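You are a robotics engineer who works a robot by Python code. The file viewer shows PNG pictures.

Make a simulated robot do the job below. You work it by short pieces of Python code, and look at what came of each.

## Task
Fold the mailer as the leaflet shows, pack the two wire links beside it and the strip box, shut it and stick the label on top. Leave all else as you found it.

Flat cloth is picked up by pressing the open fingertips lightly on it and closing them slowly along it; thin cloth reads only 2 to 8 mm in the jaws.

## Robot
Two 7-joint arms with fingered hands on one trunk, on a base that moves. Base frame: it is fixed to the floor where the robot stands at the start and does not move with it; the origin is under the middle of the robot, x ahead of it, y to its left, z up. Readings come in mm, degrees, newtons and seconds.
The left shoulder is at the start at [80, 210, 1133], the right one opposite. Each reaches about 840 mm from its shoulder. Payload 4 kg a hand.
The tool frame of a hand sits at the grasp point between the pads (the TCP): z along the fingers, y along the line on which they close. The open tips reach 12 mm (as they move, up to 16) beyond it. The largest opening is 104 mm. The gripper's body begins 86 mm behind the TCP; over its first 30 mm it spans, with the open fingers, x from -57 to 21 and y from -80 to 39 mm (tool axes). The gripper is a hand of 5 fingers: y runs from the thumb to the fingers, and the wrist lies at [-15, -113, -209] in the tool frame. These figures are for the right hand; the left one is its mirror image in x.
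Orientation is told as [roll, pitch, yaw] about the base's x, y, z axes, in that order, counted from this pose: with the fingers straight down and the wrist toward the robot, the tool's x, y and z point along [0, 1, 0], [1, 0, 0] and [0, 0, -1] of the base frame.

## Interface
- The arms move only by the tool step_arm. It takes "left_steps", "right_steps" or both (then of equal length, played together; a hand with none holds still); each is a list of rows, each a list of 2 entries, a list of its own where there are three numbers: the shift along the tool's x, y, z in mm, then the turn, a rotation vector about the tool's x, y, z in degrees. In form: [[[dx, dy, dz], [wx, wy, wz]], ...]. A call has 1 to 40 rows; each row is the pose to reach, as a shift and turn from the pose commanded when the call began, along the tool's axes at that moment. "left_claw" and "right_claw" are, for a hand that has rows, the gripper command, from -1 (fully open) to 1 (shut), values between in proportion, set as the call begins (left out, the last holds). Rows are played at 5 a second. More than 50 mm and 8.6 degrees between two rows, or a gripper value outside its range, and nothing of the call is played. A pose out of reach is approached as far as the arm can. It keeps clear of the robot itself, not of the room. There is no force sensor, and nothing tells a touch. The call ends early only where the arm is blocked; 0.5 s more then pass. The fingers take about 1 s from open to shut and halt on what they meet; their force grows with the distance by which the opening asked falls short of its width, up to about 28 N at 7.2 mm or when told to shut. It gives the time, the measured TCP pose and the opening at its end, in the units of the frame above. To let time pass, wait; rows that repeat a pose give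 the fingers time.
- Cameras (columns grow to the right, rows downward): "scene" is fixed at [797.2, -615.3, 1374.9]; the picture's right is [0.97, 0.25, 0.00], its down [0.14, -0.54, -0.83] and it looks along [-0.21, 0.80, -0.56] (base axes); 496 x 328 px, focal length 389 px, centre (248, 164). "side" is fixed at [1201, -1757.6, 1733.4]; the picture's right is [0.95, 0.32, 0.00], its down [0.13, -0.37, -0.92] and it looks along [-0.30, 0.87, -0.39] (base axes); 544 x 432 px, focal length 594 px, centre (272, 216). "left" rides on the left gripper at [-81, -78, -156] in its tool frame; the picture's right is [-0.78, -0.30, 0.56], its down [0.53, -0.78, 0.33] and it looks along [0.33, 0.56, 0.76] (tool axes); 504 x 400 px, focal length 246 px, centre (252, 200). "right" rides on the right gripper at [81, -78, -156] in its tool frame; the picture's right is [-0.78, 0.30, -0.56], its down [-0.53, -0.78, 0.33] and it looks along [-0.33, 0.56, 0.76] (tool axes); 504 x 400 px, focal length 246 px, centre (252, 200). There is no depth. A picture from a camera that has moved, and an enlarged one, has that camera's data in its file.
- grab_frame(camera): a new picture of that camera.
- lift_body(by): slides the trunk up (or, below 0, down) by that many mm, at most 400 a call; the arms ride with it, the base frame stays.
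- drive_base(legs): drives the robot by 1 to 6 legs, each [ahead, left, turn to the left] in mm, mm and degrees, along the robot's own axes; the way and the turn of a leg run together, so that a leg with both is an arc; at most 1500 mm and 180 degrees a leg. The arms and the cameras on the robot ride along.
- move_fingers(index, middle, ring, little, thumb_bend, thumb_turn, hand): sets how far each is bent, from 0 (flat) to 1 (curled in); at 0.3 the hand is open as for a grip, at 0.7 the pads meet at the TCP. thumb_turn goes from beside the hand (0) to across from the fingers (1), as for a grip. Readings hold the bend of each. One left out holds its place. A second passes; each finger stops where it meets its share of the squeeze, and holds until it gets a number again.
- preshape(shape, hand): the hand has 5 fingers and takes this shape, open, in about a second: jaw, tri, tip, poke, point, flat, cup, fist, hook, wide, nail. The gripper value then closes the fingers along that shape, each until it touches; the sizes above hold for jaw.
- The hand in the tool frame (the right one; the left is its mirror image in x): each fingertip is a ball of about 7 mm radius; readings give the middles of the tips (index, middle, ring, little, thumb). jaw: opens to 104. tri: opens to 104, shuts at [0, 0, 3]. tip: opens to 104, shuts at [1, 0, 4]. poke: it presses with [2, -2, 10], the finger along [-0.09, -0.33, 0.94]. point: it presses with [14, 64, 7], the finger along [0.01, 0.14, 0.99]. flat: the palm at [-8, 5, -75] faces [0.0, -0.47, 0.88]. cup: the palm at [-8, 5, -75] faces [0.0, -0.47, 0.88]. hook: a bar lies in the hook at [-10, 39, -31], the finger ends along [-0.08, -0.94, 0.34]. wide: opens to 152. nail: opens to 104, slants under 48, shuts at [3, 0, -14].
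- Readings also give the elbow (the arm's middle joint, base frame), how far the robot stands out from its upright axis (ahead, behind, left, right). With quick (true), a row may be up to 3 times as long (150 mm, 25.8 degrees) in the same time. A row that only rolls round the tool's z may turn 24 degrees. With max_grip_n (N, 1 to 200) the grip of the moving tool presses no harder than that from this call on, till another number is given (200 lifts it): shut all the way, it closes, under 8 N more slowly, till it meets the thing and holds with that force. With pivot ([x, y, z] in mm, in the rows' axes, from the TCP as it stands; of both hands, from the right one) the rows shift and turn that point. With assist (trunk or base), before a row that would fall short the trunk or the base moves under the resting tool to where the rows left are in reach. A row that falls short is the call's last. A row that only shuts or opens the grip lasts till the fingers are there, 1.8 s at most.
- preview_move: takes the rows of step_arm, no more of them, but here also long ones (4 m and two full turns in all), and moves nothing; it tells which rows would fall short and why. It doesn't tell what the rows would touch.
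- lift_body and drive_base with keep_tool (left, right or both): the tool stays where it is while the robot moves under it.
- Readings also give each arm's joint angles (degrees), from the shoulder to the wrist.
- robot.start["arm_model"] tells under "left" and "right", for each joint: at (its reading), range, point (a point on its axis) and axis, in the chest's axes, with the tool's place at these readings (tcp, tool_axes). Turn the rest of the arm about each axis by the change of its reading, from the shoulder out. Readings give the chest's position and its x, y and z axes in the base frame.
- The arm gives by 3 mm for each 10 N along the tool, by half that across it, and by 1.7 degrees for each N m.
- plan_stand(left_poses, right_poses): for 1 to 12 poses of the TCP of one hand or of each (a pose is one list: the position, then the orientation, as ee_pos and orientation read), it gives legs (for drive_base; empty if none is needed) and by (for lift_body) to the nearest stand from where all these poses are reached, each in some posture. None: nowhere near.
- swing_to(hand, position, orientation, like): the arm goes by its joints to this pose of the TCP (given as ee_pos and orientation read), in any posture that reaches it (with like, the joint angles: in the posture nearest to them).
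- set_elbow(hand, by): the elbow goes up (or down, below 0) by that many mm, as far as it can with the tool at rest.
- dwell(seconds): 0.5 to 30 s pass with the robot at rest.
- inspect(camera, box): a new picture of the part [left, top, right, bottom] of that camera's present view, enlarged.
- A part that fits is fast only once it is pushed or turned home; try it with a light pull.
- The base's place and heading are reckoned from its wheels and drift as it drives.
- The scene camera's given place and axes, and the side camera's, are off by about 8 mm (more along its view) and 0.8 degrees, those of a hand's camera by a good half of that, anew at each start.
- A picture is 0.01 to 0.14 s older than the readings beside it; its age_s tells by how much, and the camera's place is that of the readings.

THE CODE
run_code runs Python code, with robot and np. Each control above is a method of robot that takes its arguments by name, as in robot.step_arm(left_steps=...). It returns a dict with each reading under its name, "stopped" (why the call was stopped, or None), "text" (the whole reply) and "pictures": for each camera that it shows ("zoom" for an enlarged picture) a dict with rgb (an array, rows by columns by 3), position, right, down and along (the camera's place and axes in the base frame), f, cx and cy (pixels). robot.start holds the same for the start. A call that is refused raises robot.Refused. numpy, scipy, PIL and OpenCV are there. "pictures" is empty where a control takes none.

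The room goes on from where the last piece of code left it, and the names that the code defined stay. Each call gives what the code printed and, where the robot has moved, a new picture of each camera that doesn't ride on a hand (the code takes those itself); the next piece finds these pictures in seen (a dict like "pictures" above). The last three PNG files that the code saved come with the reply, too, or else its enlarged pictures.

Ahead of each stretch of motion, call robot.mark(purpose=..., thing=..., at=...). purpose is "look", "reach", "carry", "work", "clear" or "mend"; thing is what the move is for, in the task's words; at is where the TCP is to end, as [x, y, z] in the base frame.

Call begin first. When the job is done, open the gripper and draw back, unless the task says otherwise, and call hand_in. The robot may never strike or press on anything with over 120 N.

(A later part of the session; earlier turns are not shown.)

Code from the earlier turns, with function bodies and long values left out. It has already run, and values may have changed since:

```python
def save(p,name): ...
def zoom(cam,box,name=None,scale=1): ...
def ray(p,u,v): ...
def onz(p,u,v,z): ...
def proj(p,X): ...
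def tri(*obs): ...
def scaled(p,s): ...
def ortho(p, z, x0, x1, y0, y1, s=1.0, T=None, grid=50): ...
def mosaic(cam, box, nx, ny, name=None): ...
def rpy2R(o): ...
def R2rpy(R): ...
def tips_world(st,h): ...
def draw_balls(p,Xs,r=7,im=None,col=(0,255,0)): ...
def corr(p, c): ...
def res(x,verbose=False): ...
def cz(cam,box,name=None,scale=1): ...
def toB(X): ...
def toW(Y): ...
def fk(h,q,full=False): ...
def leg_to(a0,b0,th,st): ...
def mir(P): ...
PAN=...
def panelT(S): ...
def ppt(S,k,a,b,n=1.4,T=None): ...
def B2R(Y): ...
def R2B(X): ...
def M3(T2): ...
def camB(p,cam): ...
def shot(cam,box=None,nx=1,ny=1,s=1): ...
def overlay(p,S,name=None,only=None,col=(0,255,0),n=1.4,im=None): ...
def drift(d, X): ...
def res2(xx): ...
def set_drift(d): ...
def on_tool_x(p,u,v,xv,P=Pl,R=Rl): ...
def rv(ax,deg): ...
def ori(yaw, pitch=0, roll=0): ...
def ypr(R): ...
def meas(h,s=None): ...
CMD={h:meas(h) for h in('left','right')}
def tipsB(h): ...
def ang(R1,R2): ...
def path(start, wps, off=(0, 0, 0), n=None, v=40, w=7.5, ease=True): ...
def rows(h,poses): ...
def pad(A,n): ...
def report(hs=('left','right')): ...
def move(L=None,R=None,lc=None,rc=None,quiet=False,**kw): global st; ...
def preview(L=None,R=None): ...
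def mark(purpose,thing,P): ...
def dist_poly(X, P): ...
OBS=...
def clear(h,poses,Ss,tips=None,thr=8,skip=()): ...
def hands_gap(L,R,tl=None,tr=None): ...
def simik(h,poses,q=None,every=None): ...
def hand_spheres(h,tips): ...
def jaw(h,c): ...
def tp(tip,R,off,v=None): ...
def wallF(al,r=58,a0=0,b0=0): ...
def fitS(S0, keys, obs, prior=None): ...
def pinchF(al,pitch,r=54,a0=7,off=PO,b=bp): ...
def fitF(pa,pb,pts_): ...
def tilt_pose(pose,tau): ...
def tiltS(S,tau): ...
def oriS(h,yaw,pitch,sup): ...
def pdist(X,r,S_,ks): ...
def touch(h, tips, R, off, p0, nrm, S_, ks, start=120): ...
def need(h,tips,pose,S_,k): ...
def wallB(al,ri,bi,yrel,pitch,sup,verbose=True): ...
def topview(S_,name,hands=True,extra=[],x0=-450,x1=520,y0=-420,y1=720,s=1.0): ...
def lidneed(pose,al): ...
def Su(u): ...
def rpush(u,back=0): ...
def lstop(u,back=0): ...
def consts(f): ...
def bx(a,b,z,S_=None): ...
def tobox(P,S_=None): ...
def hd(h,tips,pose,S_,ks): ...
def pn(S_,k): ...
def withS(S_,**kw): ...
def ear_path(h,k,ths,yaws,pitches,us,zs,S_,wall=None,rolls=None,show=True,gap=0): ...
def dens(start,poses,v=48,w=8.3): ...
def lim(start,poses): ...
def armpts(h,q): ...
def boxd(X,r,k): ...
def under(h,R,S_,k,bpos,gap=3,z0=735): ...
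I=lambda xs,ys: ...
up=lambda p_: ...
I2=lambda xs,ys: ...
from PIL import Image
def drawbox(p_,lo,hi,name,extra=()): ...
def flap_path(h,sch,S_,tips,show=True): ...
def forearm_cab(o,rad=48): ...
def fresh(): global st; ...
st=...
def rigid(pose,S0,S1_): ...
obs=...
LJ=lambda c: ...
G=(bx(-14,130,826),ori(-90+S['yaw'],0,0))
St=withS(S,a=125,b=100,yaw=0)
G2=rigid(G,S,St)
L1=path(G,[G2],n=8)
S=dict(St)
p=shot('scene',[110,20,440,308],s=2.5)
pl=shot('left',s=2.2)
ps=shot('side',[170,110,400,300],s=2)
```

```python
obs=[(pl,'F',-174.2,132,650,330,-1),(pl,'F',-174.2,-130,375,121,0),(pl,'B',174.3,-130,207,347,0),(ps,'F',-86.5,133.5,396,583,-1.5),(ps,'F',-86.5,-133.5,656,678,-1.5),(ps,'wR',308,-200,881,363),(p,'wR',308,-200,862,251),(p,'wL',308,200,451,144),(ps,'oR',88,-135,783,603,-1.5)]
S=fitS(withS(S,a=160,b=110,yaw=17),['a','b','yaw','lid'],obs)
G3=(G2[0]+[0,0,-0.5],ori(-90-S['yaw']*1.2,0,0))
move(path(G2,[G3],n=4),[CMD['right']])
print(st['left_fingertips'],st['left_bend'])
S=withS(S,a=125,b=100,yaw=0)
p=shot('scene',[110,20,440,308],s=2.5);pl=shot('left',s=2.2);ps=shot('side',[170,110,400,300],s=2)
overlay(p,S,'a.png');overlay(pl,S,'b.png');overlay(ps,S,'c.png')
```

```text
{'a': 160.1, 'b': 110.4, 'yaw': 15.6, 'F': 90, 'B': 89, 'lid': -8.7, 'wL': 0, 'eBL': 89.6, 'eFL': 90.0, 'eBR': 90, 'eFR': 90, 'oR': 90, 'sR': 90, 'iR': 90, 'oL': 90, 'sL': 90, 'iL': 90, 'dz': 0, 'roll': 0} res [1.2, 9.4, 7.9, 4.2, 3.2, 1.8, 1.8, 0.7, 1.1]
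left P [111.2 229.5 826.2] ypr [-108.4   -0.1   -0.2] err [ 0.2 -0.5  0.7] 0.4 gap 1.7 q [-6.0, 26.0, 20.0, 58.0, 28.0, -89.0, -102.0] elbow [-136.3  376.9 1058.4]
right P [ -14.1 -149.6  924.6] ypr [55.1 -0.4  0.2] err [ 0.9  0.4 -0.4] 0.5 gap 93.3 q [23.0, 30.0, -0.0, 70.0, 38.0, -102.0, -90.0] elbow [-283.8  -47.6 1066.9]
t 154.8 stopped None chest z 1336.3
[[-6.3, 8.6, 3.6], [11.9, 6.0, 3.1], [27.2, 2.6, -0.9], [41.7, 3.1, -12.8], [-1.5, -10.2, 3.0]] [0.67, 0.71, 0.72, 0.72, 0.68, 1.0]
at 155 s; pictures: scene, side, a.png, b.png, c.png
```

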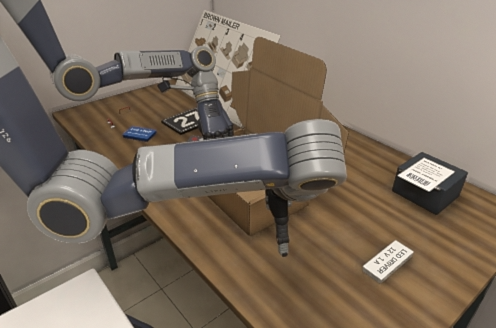

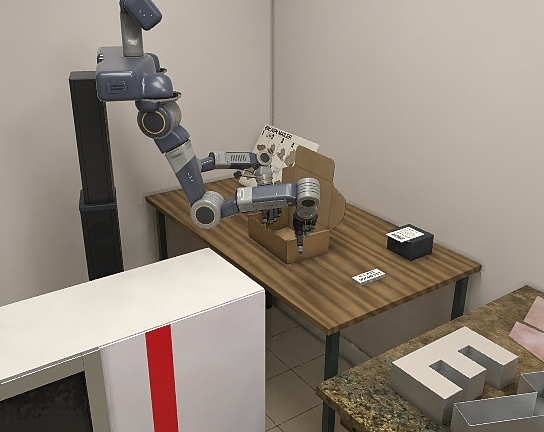

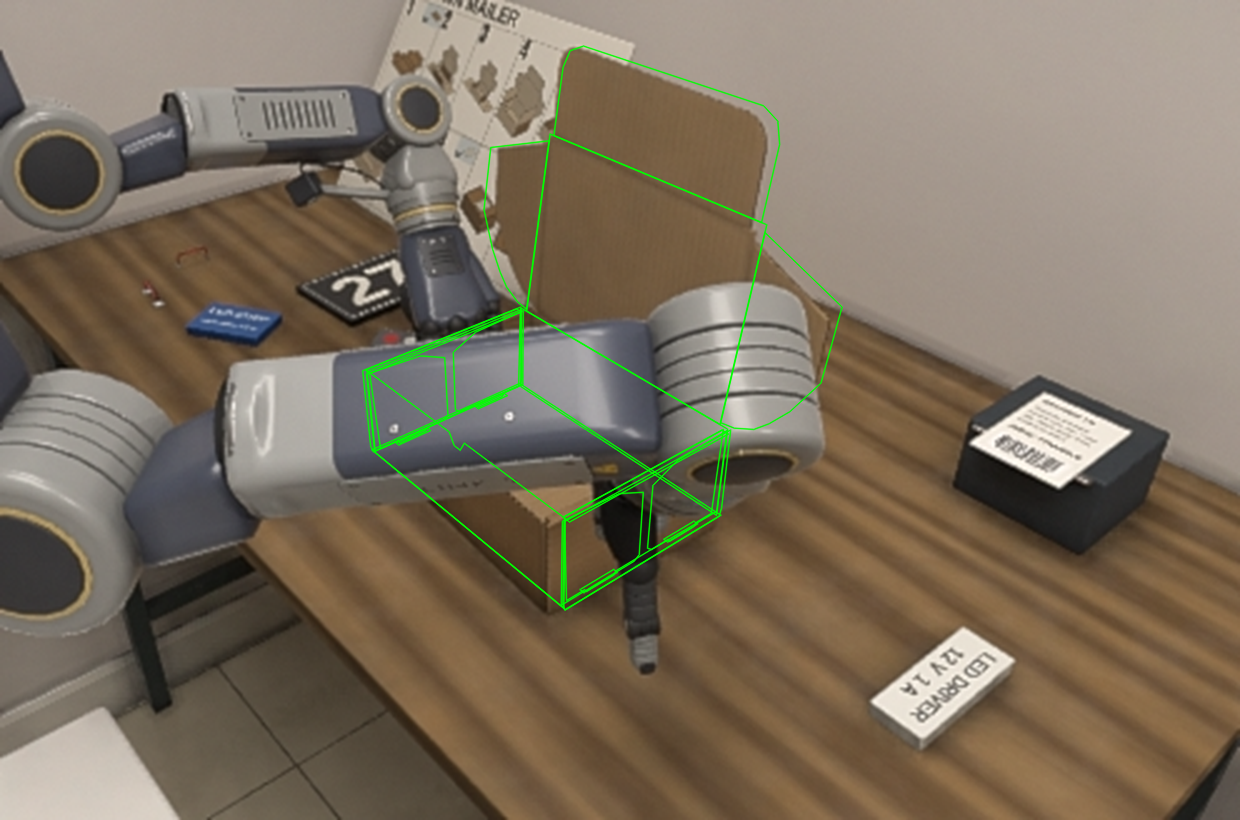

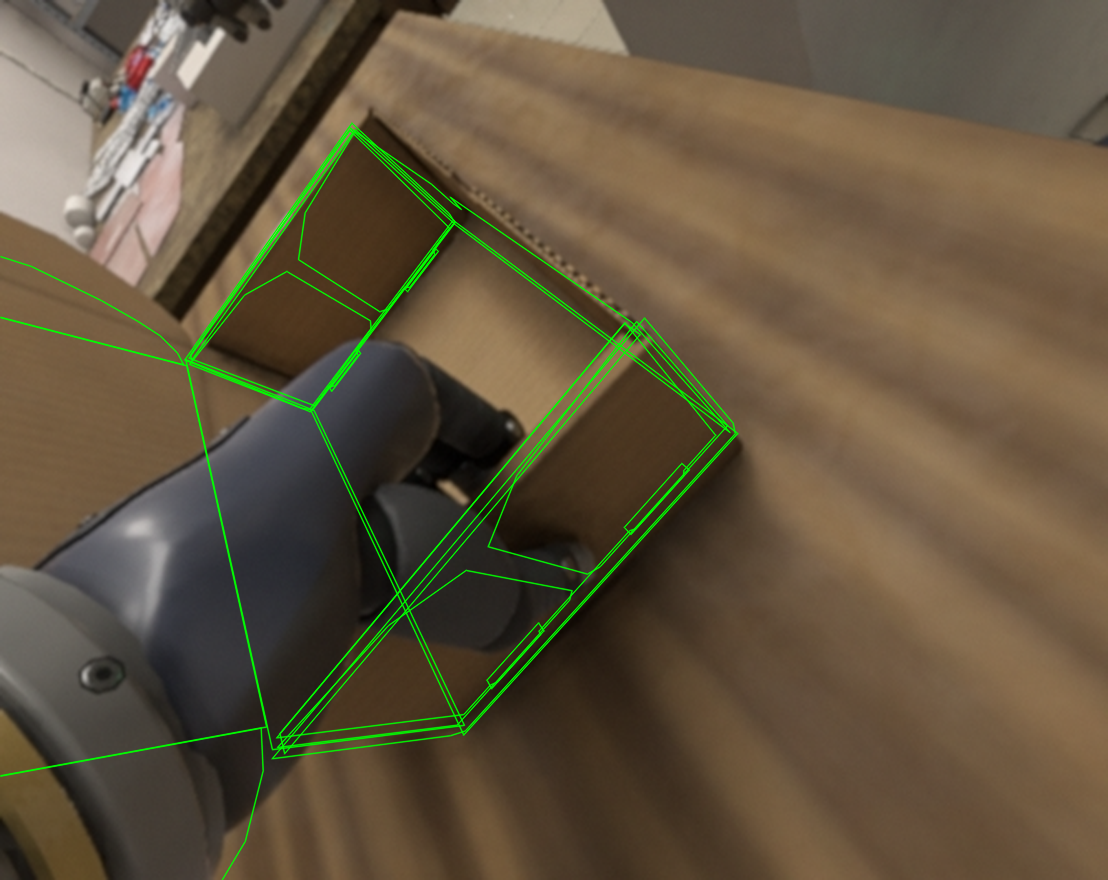

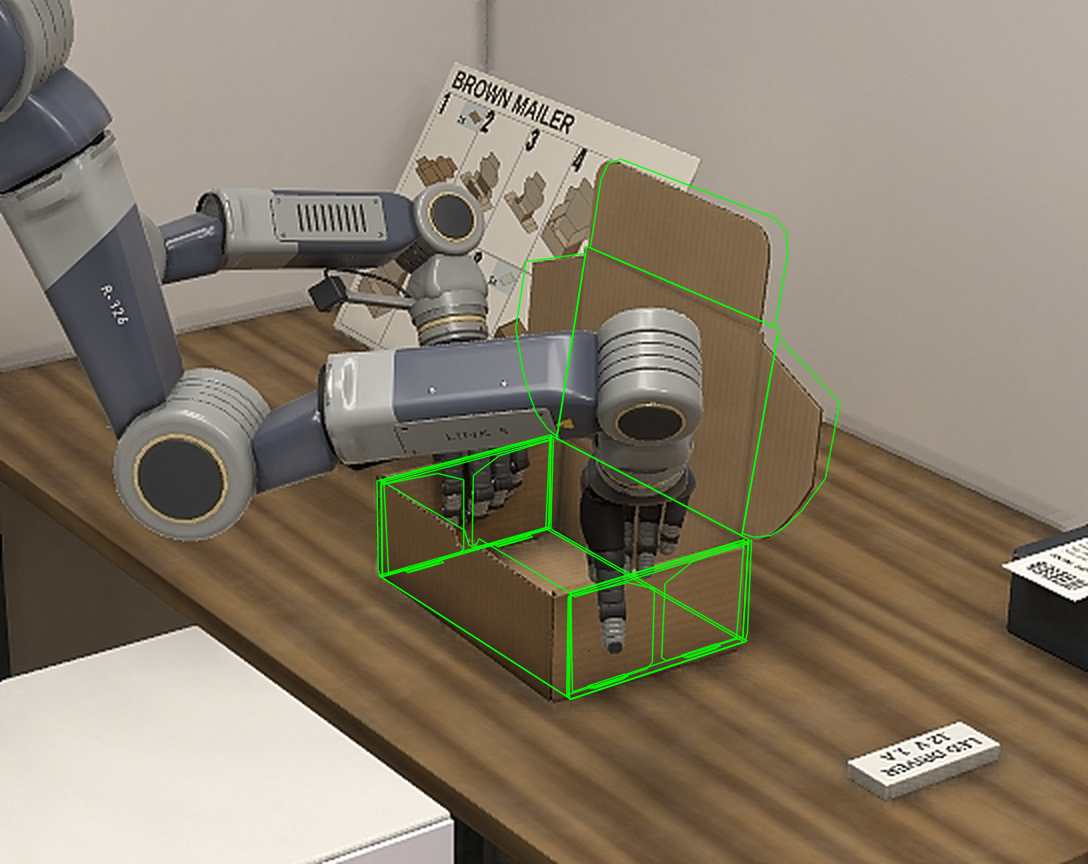

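```python
H=(np.array([47,514,845.]),ori(-58,0,0))
L1=[G3]+path(G3,[(np.array([108,231,888.]),ori(-103,0,0)),(np.array([80,340,903.]),ori(-83,0,0)),(np.array([52,490,872.]),ori(-61,0,0)),H],v=44)
print(len(L1),lim(G3,L1))
clear('left',L1[2:],S,tips=jaw('left',-1),thr=20)
mark('reach','strip box',[48.8,517,795])
move(L1,[CMD['right']],lc=-0.5)
print(st['left_fingertips'],st['left_bend'])
pl=shot('left',s=2.2)
Image.fromarray(pl['rgb']).save('a.png')
pz=shot('side',[165,190,225,230],s=2);Image.fromarray(pz['rgb']).save('b.png')
pz2=shot('scene',[95,95,175,148],s=2);Image.fromarray(pz2['rgb']).save('c.png')
```

```text
11 [46.7  6.5]
left near: {}
left P [ 47.  515.6 844.7] ypr [-58.1   0.2   0.2] err [-0.   1.6 -0.3] 0.3 gap 111.2 q [18.0, 5.0, 44.0, 86.0, 34.0, -96.0, -99.0] elbow [-223.3  421.7 1035.2]
right P [ -14.  -149.9  924.7] ypr [55.1 -0.4  0.2] err [ 1.   0.1 -0.3] 0.5 gap 93.3 q [23.0, 30.0, -0.0, 70.0, 38.0, -102.0, -90.0] elbow [-284.5  -49.6 1066.1]
t 159.1 stopped None chest z 1335.7
[[-5.8, 63.2, 0.3], [10.6, 64.1, 1.2], [27.0, 65.3, -2.9], [43.4, 62.3, -22.8], [0.3, -65.4, -0.8]] [0.28, 0.27, 0.27, 0.24, 0.37, 0.97]
at 159 s; pictures: scene, side, a.png, b.png, c.png
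```

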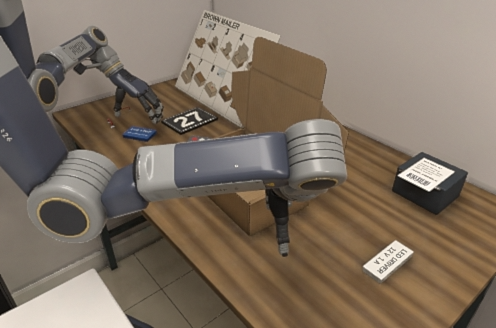

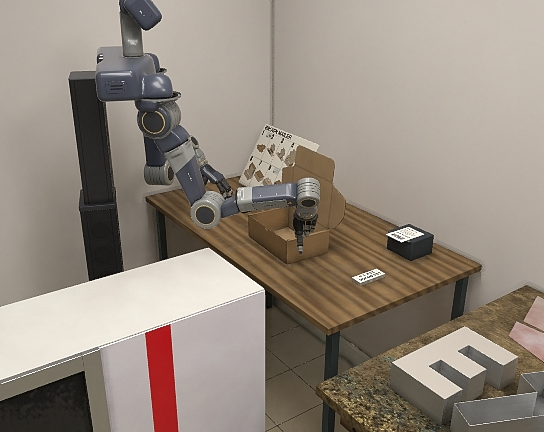

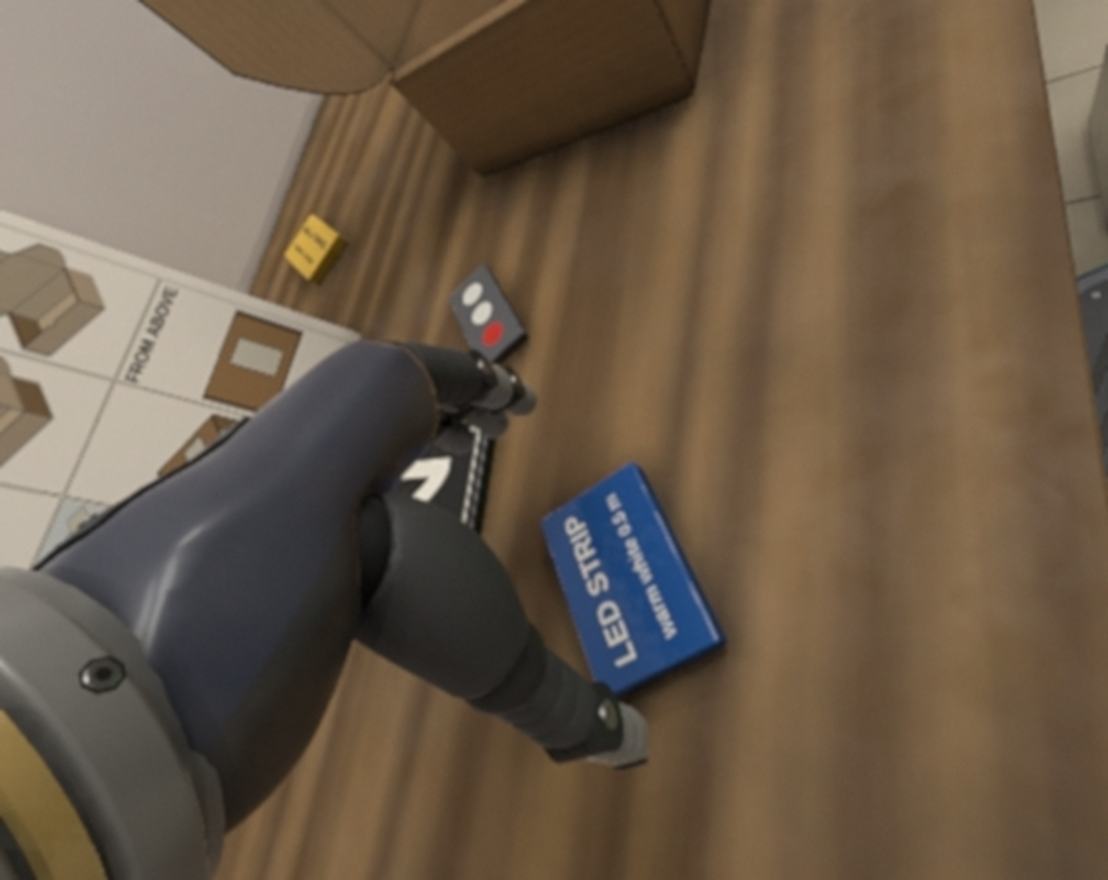

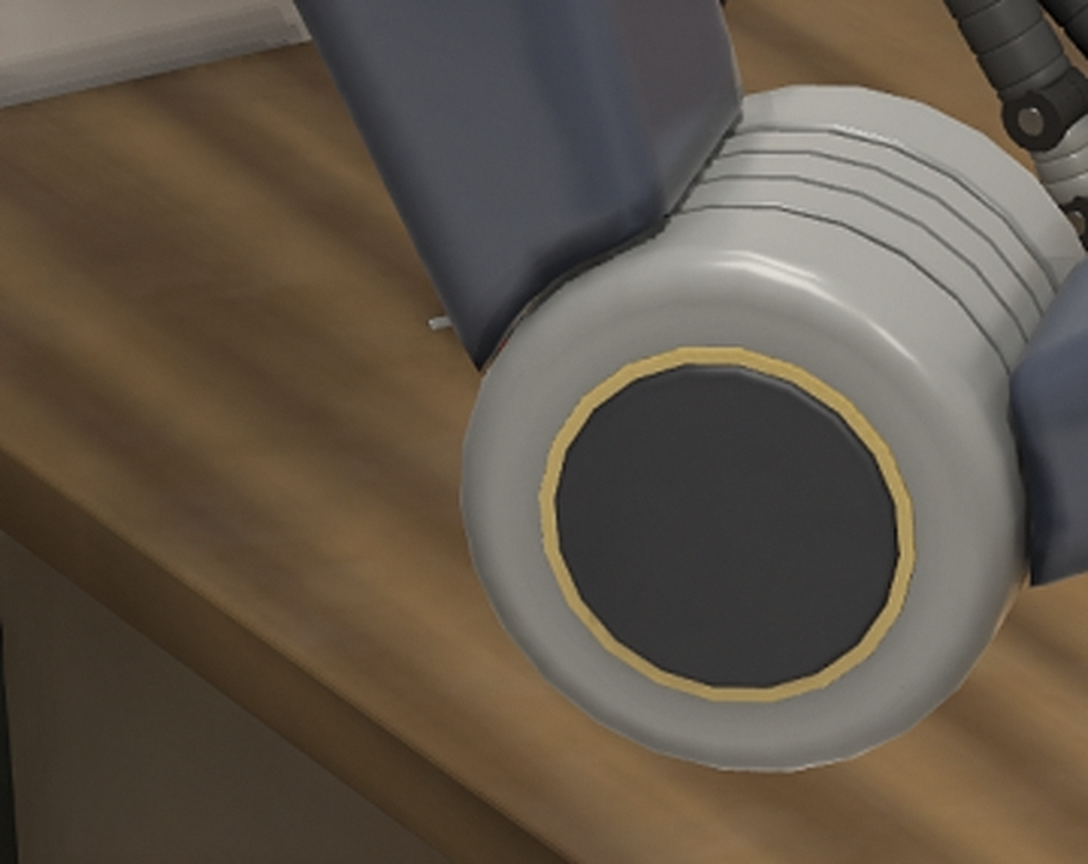

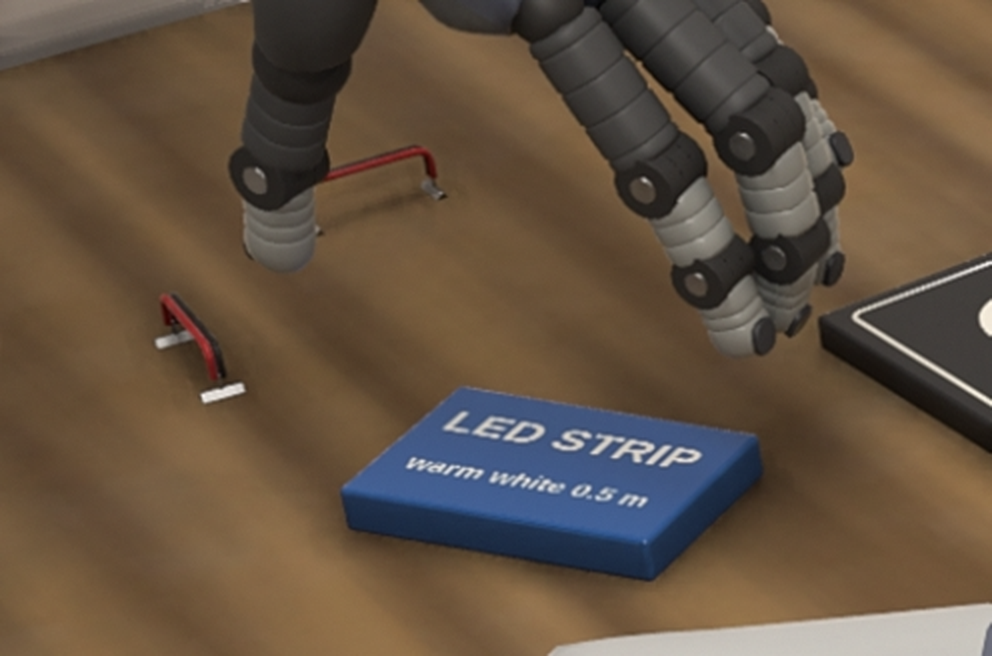

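```python
cs=np.array([onz(pl,u_,v_,791) for u_,v_ in [(633,464),(543,522),(614,697),(720,638)]]);print(np.round(cs,1),cs.mean(0),[round(np.linalg.norm(cs[i]-cs[i-1]),1) for i in range(4)])
d=(cs[0]-cs[3]+cs[1]-cs[2]);print(np.degrees(np.arctan2(d[1],d[0])))
cs2=np.array([onz(pz2,u_,v_,791) for u_,v_ in [(650,543),(757,435),(460,388),(342,490)]]);print(np.round(cs2,1),cs2.mean(0))
print('h',np.round(tri([(pl,633,464),(pz2,650,543)]),1) if True else '')
print('remote',np.round([onz(pl,u_,v_,788) for u_,v_ in [(483,265),(450,299),(492,366),(524,331)]]))
p=shot('scene',[110,20,440,308],s=2.5);ps=shot('side',[170,110,400,300],s=2)
obs=[(pl,'oL',88,135,487,173,-1.5),(pl,'F',-86.5,133.5,693,90,-1.5),(pl,'oL',88,221,393,76,-1.5),(ps,'F',-86.5,-133.5,553,701,-1.5),(p,'F',-86.5,-133.5,548,612,-1.5),(ps,'wR',308,-200,823,408),(p,'wL',308,200,497,150)]
S=fitS(S,['a','b','yaw','lid'],obs)
overlay(ps,S,'a.png')
```

```text
[[ 46.5 469.8 791. ]
 [ 91.6 498.3 791. ]
 [ 42.8 566.6 791. ]
 [  2.3 538.  791. ]] [ 45.8 518.2 791. ] [np.float64(81.2), np.float64(53.3), np.float64(83.9), np.float64(49.5)]
-55.752787951578455
[[ 48.8 467.2 791. ]
 [ 94.6 497.7 791. ]
 [ 49.2 567.7 791. ]
 [  3.6 538.5 791. ]] [ 49.1 517.8 791. ]
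Traceback (most recent call last):
  File "code137", line 4, in <module>
    print('h',np.round(tri([(pl,633,464),(pz2,650,543)]),1) if True else '')
                       ~~~^^^^^^^^^^^^^^^^^^^^^^^^^^^^^^
  File "code6", line 19, in tri
    for p,u,v in obs:
        ^^^^^
ValueError: not enough values to unpack (expected 3, got 2)
at 159 s; pictures: none, as the robot has not moved
```

```python
p=shot('scene',[110,20,440,308],s=2.5);ps=shot('side',[170,110,400,300],s=2)
obs=[(pl,'oL',88,135,487,173,-1.5),(pl,'F',-86.5,133.5,693,90,-1.5),(pl,'oL',88,221,393,76,-1.5),(ps,'F',-86.5,-133.5,553,701,-1.5),(p,'F',-86.5,-133.5,548,612,-1.5),(ps,'wR',308,-200,823,408),(p,'wL',308,200,497,150)]
S=fitS(S,['a','b','yaw','lid'],obs)
print('remote',np.round([onz(pl,u_,v_,788) for u_,v_ in [(483,265),(450,299),(492,366),(524,331)]]))
G=(np.array([48.3,518.0,792.0]),ori(-56.5,0,0))
mark('reach','strip box',G[0])
move(path(CMD['left'],[G],n=3),None)
print(np.round(tipsB('left'),1).tolist())
move([G],None,lc=1,max_grip_n=12)
print(st['left_fingertips'],st['left_bend'])
pl=shot('left',s=2.2);Image.fromarray(pl['rgb']).save('a.png')
```

```text
{'a': 119.7, 'b': 97.3, 'yaw': -3.5, 'F': 90, 'B': 89, 'lid': -5.9, 'wL': 0, 'eBL': 89.6, 'eFL': 90.0, 'eBR': 90, 'eFR': 90, 'oR': 90, 'sR': 90, 'iR': 90, 'oL': 90, 'sL': 90, 'iL': 90, 'dz': 0, 'roll': 0} res [9.8, 2.0, 6.2, 3.3, 6.2, 3.6, 0.6]
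remote [[180. 324. 788.]
 [205. 345. 788.]
 [151. 404. 788.]
 [131. 384. 788.]]
left P [ 49.6 517.9 792. ] ypr [-56.5  -0.   -0.2] err [ 1.3 -0.1  0. ] 0.2 gap 111.2 q [20.0, 6.0, 44.0, 76.0, 33.0, -87.0, -103.0] elbow [-217.2  418.9 1039.2]
t 160.2 stopped None chest z 1335.7
[[79.6, 462.0, 791.7], [93.8, 470.3, 790.8], [108.1, 478.3, 794.8], [120.2, 489.9, 814.6], [13.8, 572.6, 792.8]]
left P [ 49.5 517.9 792.1] ypr [-56.5  -0.   -0.2] err [ 1.2 -0.1  0.1] 0.2 gap 79.5 q [19.0, 5.0, 44.0, 76.0, 33.0, -87.0, -103.0] elbow [-218.1  418.2 1036.5]
t 162.1 stopped None chest z 1335.7
[[-5.4, 46.7, 4.5], [11.0, 47.5, 4.0], [26.9, 48.0, -0.4], [41.4, 44.2, -13.1], [-1.0, -46.9, 3.1]] [0.39, 0.39, 0.39, 0.44, 0.4, 0.98]
at 162 s; pictures: scene, side, a.png
```

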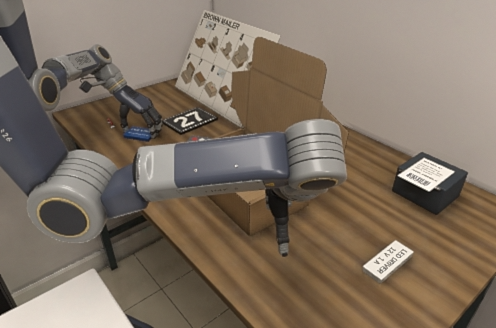

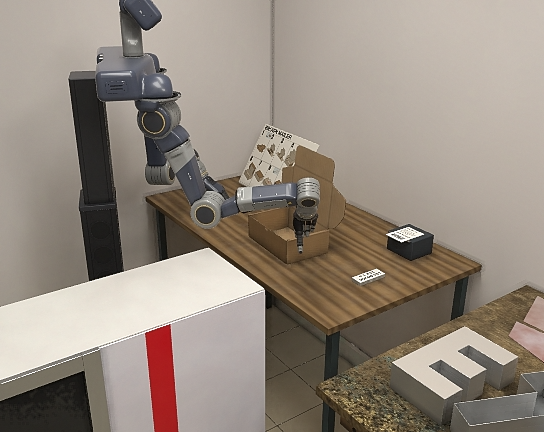

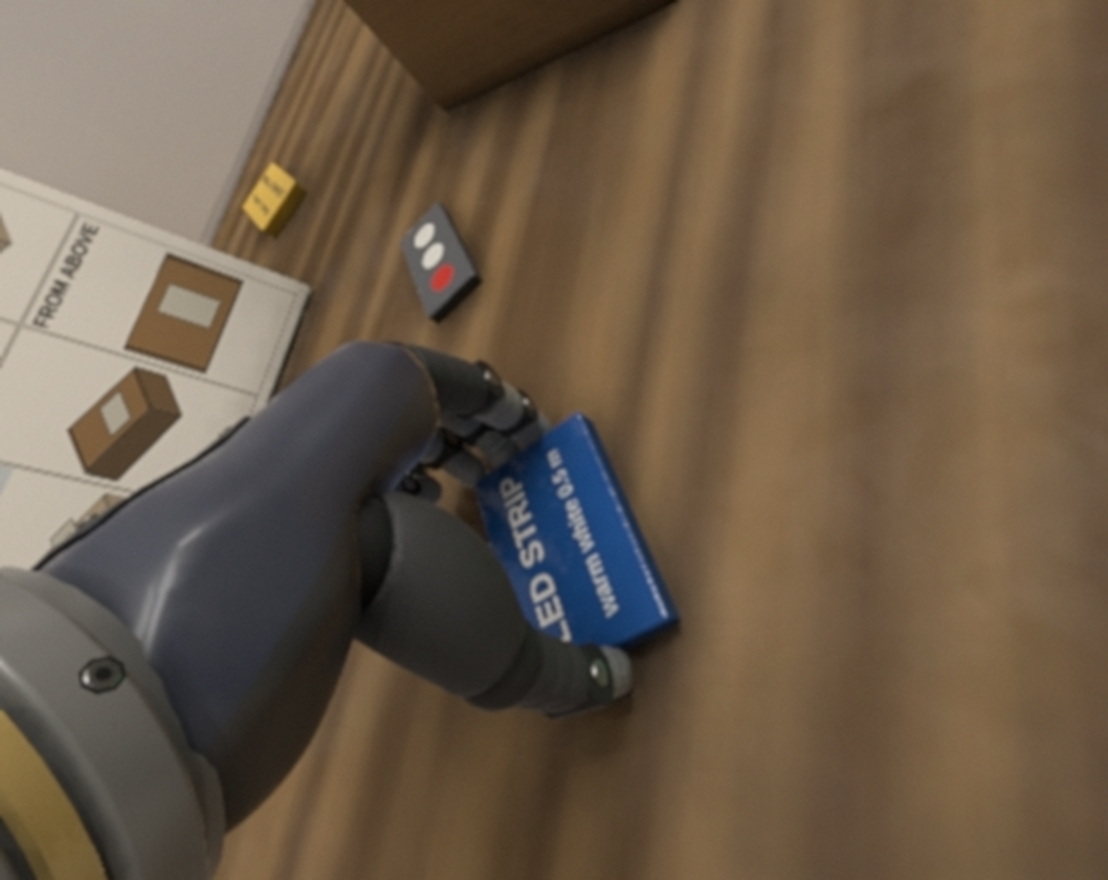

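```python
print(S); print(PAN); print(OBS)
report()
shot('scene',s=2); shot('left',s=2)
```

```text
{'a': 119.7, 'b': 97.3, 'yaw': -3.5, 'F': 90, 'B': 89, 'lid': -5.9, 'wL': 0, 'eBL': 89.6, 'eFL': 90.0, 'eBR': 90, 'eFR': 90, 'oR': 90, 'sR': 90, 'iR': 90, 'oL': 90, 'sL': 90, 'iL': 90, 'dz': 0, 'roll': 0}
{'base': (None, None, None, [(-86.5, -133.5), (-86.5, 133.5), (86.5, 133.5), (86.5, -133.5)]), 'F': ('base', (-86.5, 0), (0, 1), [(-86.5, -130), (-174.2, -130), (-174.2, -10), (-164, -4), (-164, 4), (-174.2, 10), (-174.2, 130), (-86.5, 130)]), 'B': ('base', (86.5, 0), (0, -1), [(86.5, -130), (174.3, -130), (174.3, 130), (86.5, 130)]), 'lid': ('B', (174.3, 0), (0, -1), [(174.3, -122), (342, -122), (342, 122), (174.3, 122)]), 'tuck': ('lid', (342, 0), (0, -1), [(342, -117), (400, -117), (415, -111), (422, -96), (422, 96), (415, 111), (400, 117), (342, 117)]), 'wL': ('lid', (0, 122), (1, 0), [(176, 122), (178, 136), (186, 154), (197, 166), (215, 181), (248, 200), (308, 200), (336, 122)]), 'wR': ('lid', (0, -122), (-1, 0), [(176, -122), (178, -136), (186, -154), (197, -166), (215, -181), (248, -200), (308, -200), (336, -122)]), 'eBL': ('B', (0, 130), (1, 0), [(89, 130), (89, 207), (93, 212), (156, 212), (168, 186), (171.5, 130)]), 'eBR': ('B', (0, -130), (-1, 0), [(89, -130), (89, -207), (93, -212), (156, -212), (168, -186), (171.5, -130)]), 'eFL': ('F', (0, 130), (1, 0), [(-89, 130), (-89, 207), (-93, 212), (-156, 212), (-168, 186), (-171.5, 130)]), 'eFR': ('F', (0, -130), (-1, 0), [(-89, -130), (-89, -207), (-93, -212), (-156, -212), (-168, -186), (-171.5, -130)]), 'oL': ('base', (0, 133.5), (1, 0), [(-86, 133.5), (-88, 141), (-88, 221), (88, 221), (88, 141), (86, 133.5)]), 'sL': ('oL', (0, 221), (1, 0), [(-84, 221), (-84, 228), (84, 228), (84, 221)]), 'iL': ('sL', (0, 228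), (1, 0), [(-84, 228), (-80.6, 312.3), (-62, 312.3), (-60, 315.5), (-31, 315.5), (-29, 312.3), (29, 312.3), (31, 315.5), (60, 315.5), (62, 312.3), (80.6, 312.3), (84, 228)]), 'oR': ('base', (0, -133.5), (-1, 0), [(-86, -133.5), (-88, -141), (-88, -221), (88, -221), (88, -141), (86, -133.5)]), 'sR': ('oR', (0, -221), (-1, 0), [(-84, -221), (-84, -228), (84, -228), (84, -221)]), 'iR': ('sR', (0, -228), (-1, 0), [(-84, -228), (-80.6, -312.3), (-62, -312.3), (-60, -315.5), (-31, -315.5), (-29, -312.3), (29, -312.3), (31, -315.5), (60, -315.5), (62, -312.3), (80.6, -312.3), (84, -228)])}
{'table': ([-110, -412, 752], [575, 850, 780]), 'cabinet': ([-1200, -365, 0], [-293, -60, 949]), 'driver': ([128, -282, 780], [250, -235, 795]), 'disp': ([393, -255, 780], [505, -132, 855]), 'remote': ([132, 318, 780], [210, 405, 790]), 'strip': ([3, 467, 780], [95, 567, 792]), 'plate': ([138, 435, 780], [295, 550, 792]), 'linkA': ([2, 617, 780], [17, 658, 800]), 'linkB': ([63, 685, 780], [105, 700, 800]), 'yellow': ([390, 190, 780], [495, 290, 795]), 'wall': ([-900, 850, 0], [600, 900, 2000]), 'leaflet': ([316, 345, 780], [505, 785, 1045])}
left P [ 49.5 517.9 792.1] ypr [-56.5  -0.   -0.2] err [ 1.2 -0.1  0.1] 0.2 gap 79.5 q [19.0, 5.0, 44.0, 76.0, 33.0, -87.0, -103.0] elbow [-218.1  418.2 1036.5]
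right P [ -14.  -149.7  924.7] ypr [55.1 -0.4  0.2] err [ 1.   0.3 -0.3] 0.5 gap 93.3 q [23.0, 30.0, -0.0, 70.0, 38.0, -102.0, -90.0] elbow [-284.5  -49.6 1066.1]
t 162.1 stopped None chest z 1335.7
at 162 s; pictures: none, as the robot has not moved
```

```python
def sv(p,name): Image.fromarray(p['rgb']).save(name)
ps=shot('scene',s=2); pl=shot('left',s=2); pd=shot('side',[170,110,400,300],s=2)
sv(ps,'a.png'); sv(pl,'b.png'); sv(pd,'c.png')
print(tipsB('left'))
```

```text
[[ 70.8 475.9 787.6]
 [ 84.9 484.3 788.1]
 [ 98.4 492.6 792.4]
 [108.5 503.8 805.1]
 [ 22.8 556.4 789. ]]
at 162 s; pictures: a.png, b.png, c.png
```

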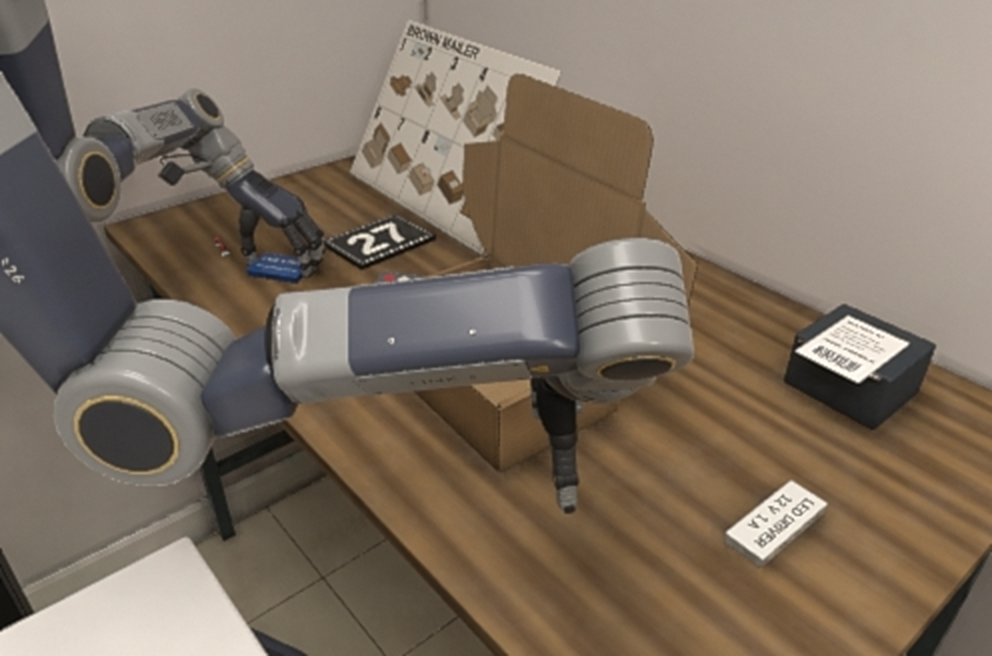

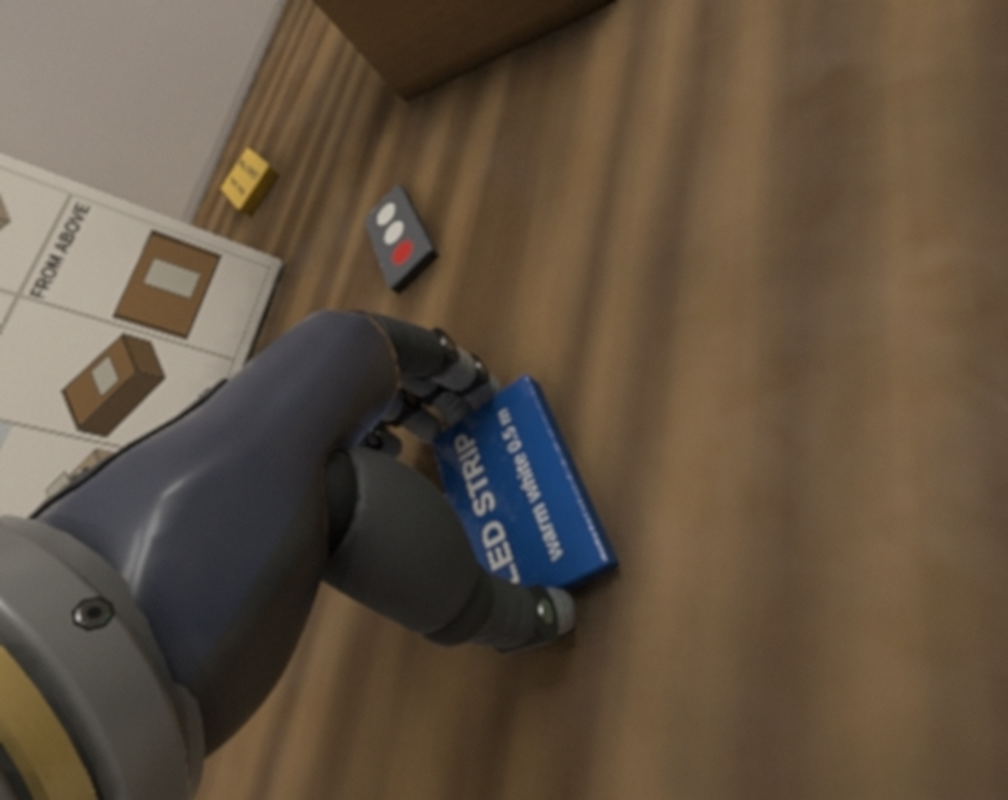

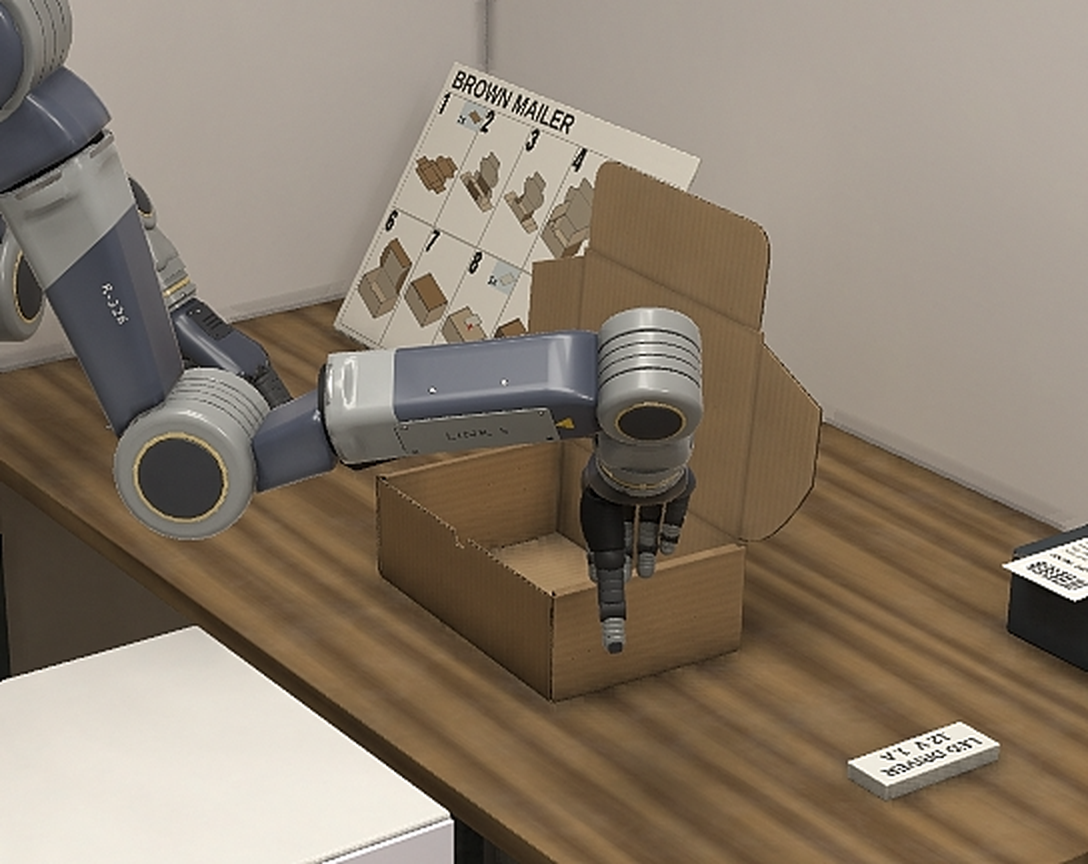

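```python
p1=shot('scene',[170,5,290,125],s=2); sv(p1,'a.png')
p2=shot('side',[235,120,335,195],s=2); sv(p2,'b.png')
p3=shot('left',[0,60,160,260],s=2); sv(p3,'c.png')
```

```text
at 162 s; pictures: a.png, b.png, c.png
```

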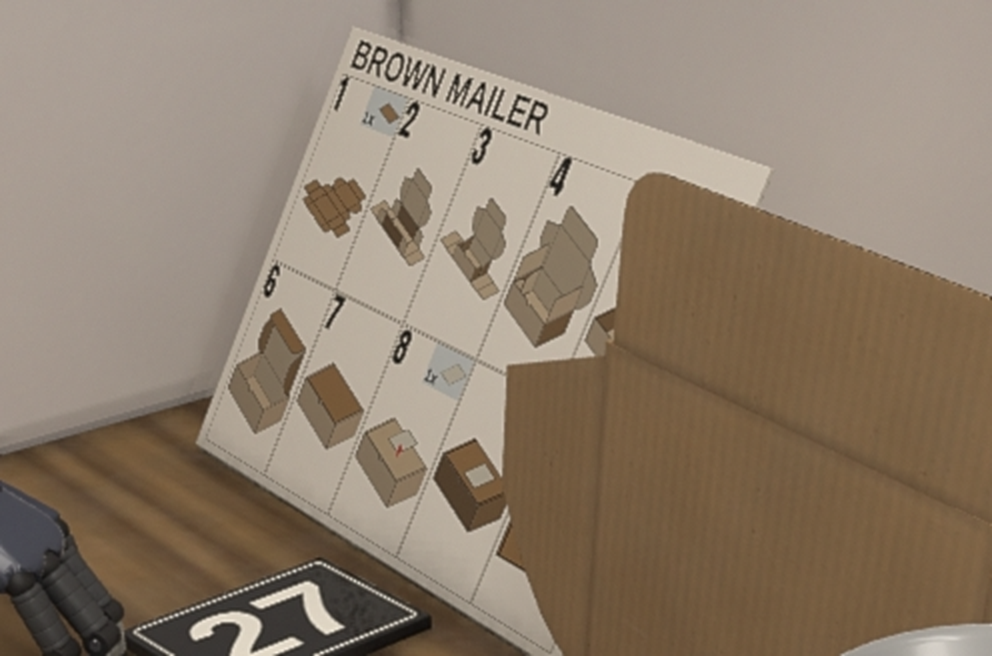

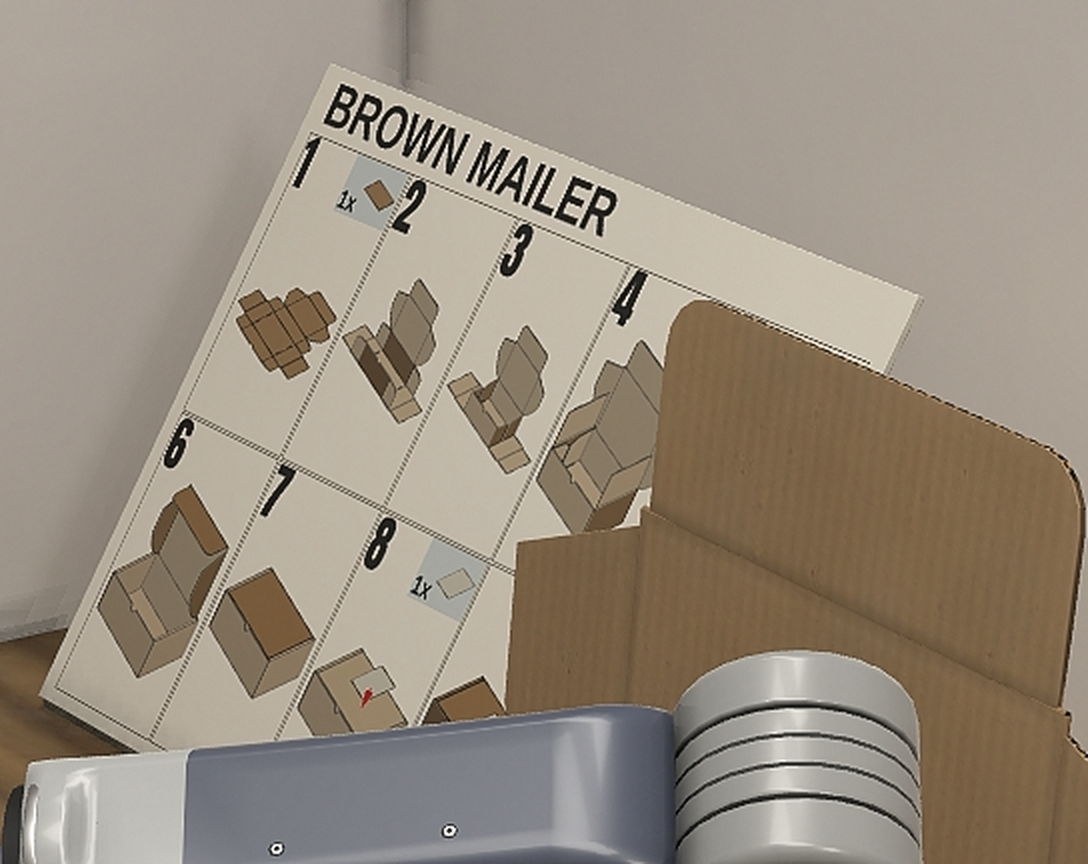

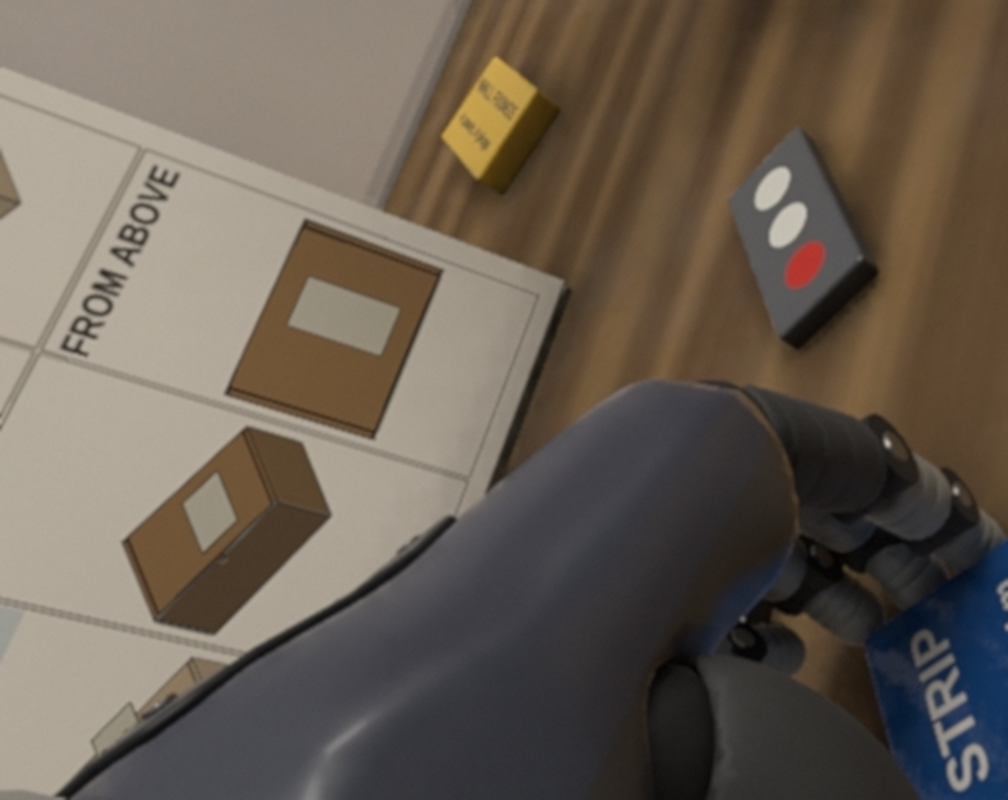

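```python
P0,R_0=CMD['left']
Rp=ori(-88)
tgt=bx(0,-52,795.6)
wp=[(P0+[0,0,25],R_0,20),(np.array([60,470,890.]),ori(-62),40),(bx(-8,190,912),ori(-74),45),(bx(-3,-20,905),ori(-85),45),(bx(0,-52,850),Rp,35),(bx(0,-52,806),Rp,28),(tgt,Rp,10)]
Lp=path(CMD['left'],wp)
print(len(Lp))
clear('left',Lp,S,thr=25,skip=('strip','table','base'))
o=simik('left',Lp,every=4)
print(hands_gap(Lp,[CMD['right']]*len(Lp)))
preview(L=Lp)
for P,R in Lp: print(np.round(tobox(P)),np.round(ypr(R)))
```

```text
18
left near: {'eBR': (11.2, 'middle', 16), 'eFR': (20.1, 'middle', 16), 'oR': (14.7, 'middle', 15), 'sR': (9.2, 'middle', 15), 'iR': (7.7, 'middle', 15)}
left 0 q [19.0, 5.0, 44.0, 80.0, 33.0, -90.0, -101.0] elb [-224.   419.1 1035.7] wr [  -1.8  620.9 1019.7] e 0.0
left 4 q [8.0, 6.0, 35.0, 96.0, 34.0, -97.0, -82.0] elb [-222.   418.6 1035.8] wr [  46.   532.6 1110.4] e 0.0
left 8 q [-8.0, 16.0, 23.0, 86.0, 28.0, -88.0, -68.0] elb [-180.2  395.2 1042.6] wr [ 109.   371.9 1121.1] e 0.0
left 12 q [-22.0, 29.0, 14.0, 68.0, 24.0, -75.0, -58.0] elb [-142.   343.8 1064.1] wr [ 118.8  203.5 1115.5] e 0.0
left 16 q [-22.0, 37.0, 14.0, 37.0, 28.0, -55.0, -71.0] elb [-117.2  319.6 1083.4] wr [ 127.6  159.3 1014.3] e 0.0
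left 17 q [-22.0, 37.0, 14.0, 34.0, 29.0, -53.0, -72.0] elb [-114.6  318.3 1085.3] wr [ 127.6  159.3 1004.8] e 0.0
hands (125.4, 'index', 'middle', 14)
None
every row is in reach
left fingertips at the last pose, as now bent (base frame): [[684.0, 52.0, 792.0], [695.0, 66.0, 792.0], [704.0, 79.0, 796.0], [708.0, 94.0, 809.0], [609.0, 109.0, 793.0]]
[-97. 416. 811.] [-56.  -0.   0.]
[-95. 408. 841.] [-58.  -0.   0.]
[-87. 383. 879.] [-61.  -0.   0.]
[-77. 356. 894.] [-63.  -0.   0.]
[-60. 323. 901.] [-66.  -0.   0.]
[-40. 284. 907.] [-68.  -0.   0.]
[-21. 243. 910.] [-71.  -0.   0.]
[ -9. 202. 912.] [-73.  -0.   0.]
[ -7. 161. 912.] [-75.  -0.   0.]
[ -5. 115. 911.] [-78.  -0.   0.]
[ -5.  69. 910.] [-80.  -0.   0.]
[ -4.  26. 909.] [-82.  -0.   0.]
[ -4.  -8. 906.] [-84.  -0.   0.]
[ -2. -33. 896.] [-86.  -0.   0.]
[ -0. -51. 860.] [-87.  -0.   0.]
[  0. -52. 829.] [-88.  -0.   0.]
[  0. -52. 805.] [-88.  -0.   0.]
[  0. -52. 796.] [-88.  -0.   0.]
at 162 s; pictures: scene, side
```

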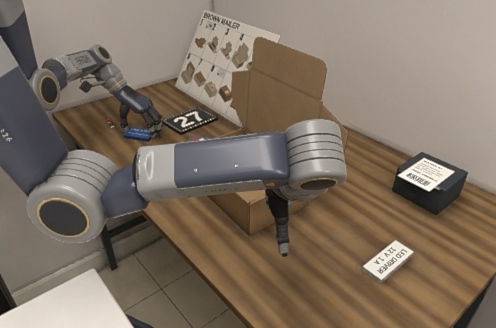

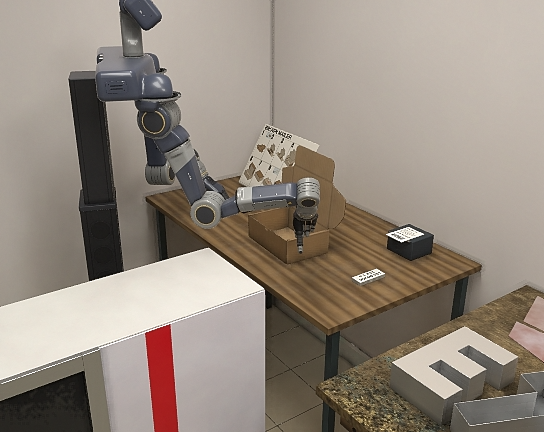

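```python
Rp=ori(-90)
tgt=bx(0,-42,795.6)
wp=[(P0+[0,0,22],R_0,18),(np.array([60,470,890.]),ori(-62),40),(bx(-8,190,912),ori(-74),45),(bx(-3,-10,905),ori(-86),45),(bx(0,-42,850),Rp,35),(bx(0,-42,806),Rp,25)]
Lp=path(CMD['left'],wp)
clear('left',Lp,S,thr=25,skip=('strip','table','base'))
mark('carry','strip box',tgt)
move(L=Lp)
pl=shot('left',s=2); sv(pl,'a.png')
```

```text
left near: {'sR': (18.6, 'middle', 15), 'iR': (17.2, 'middle', 16), 'eBR': (20.7, 'middle', 16), 'oR': (24.2, 'middle', 16)}
left P [119.7  56.  807.3] ypr [-89.9  -0.1   0.1] err [2.5 0.7 1.3] 0.2 gap 79.1 q [-22.0, 36.0, 16.0, 39.0, 27.0, -58.0, -74.0] elbow [-120.8  322.7 1080.4]
t 166.5 stopped None chest z 1336.4
at 167 s; pictures: scene, side, a.png
```

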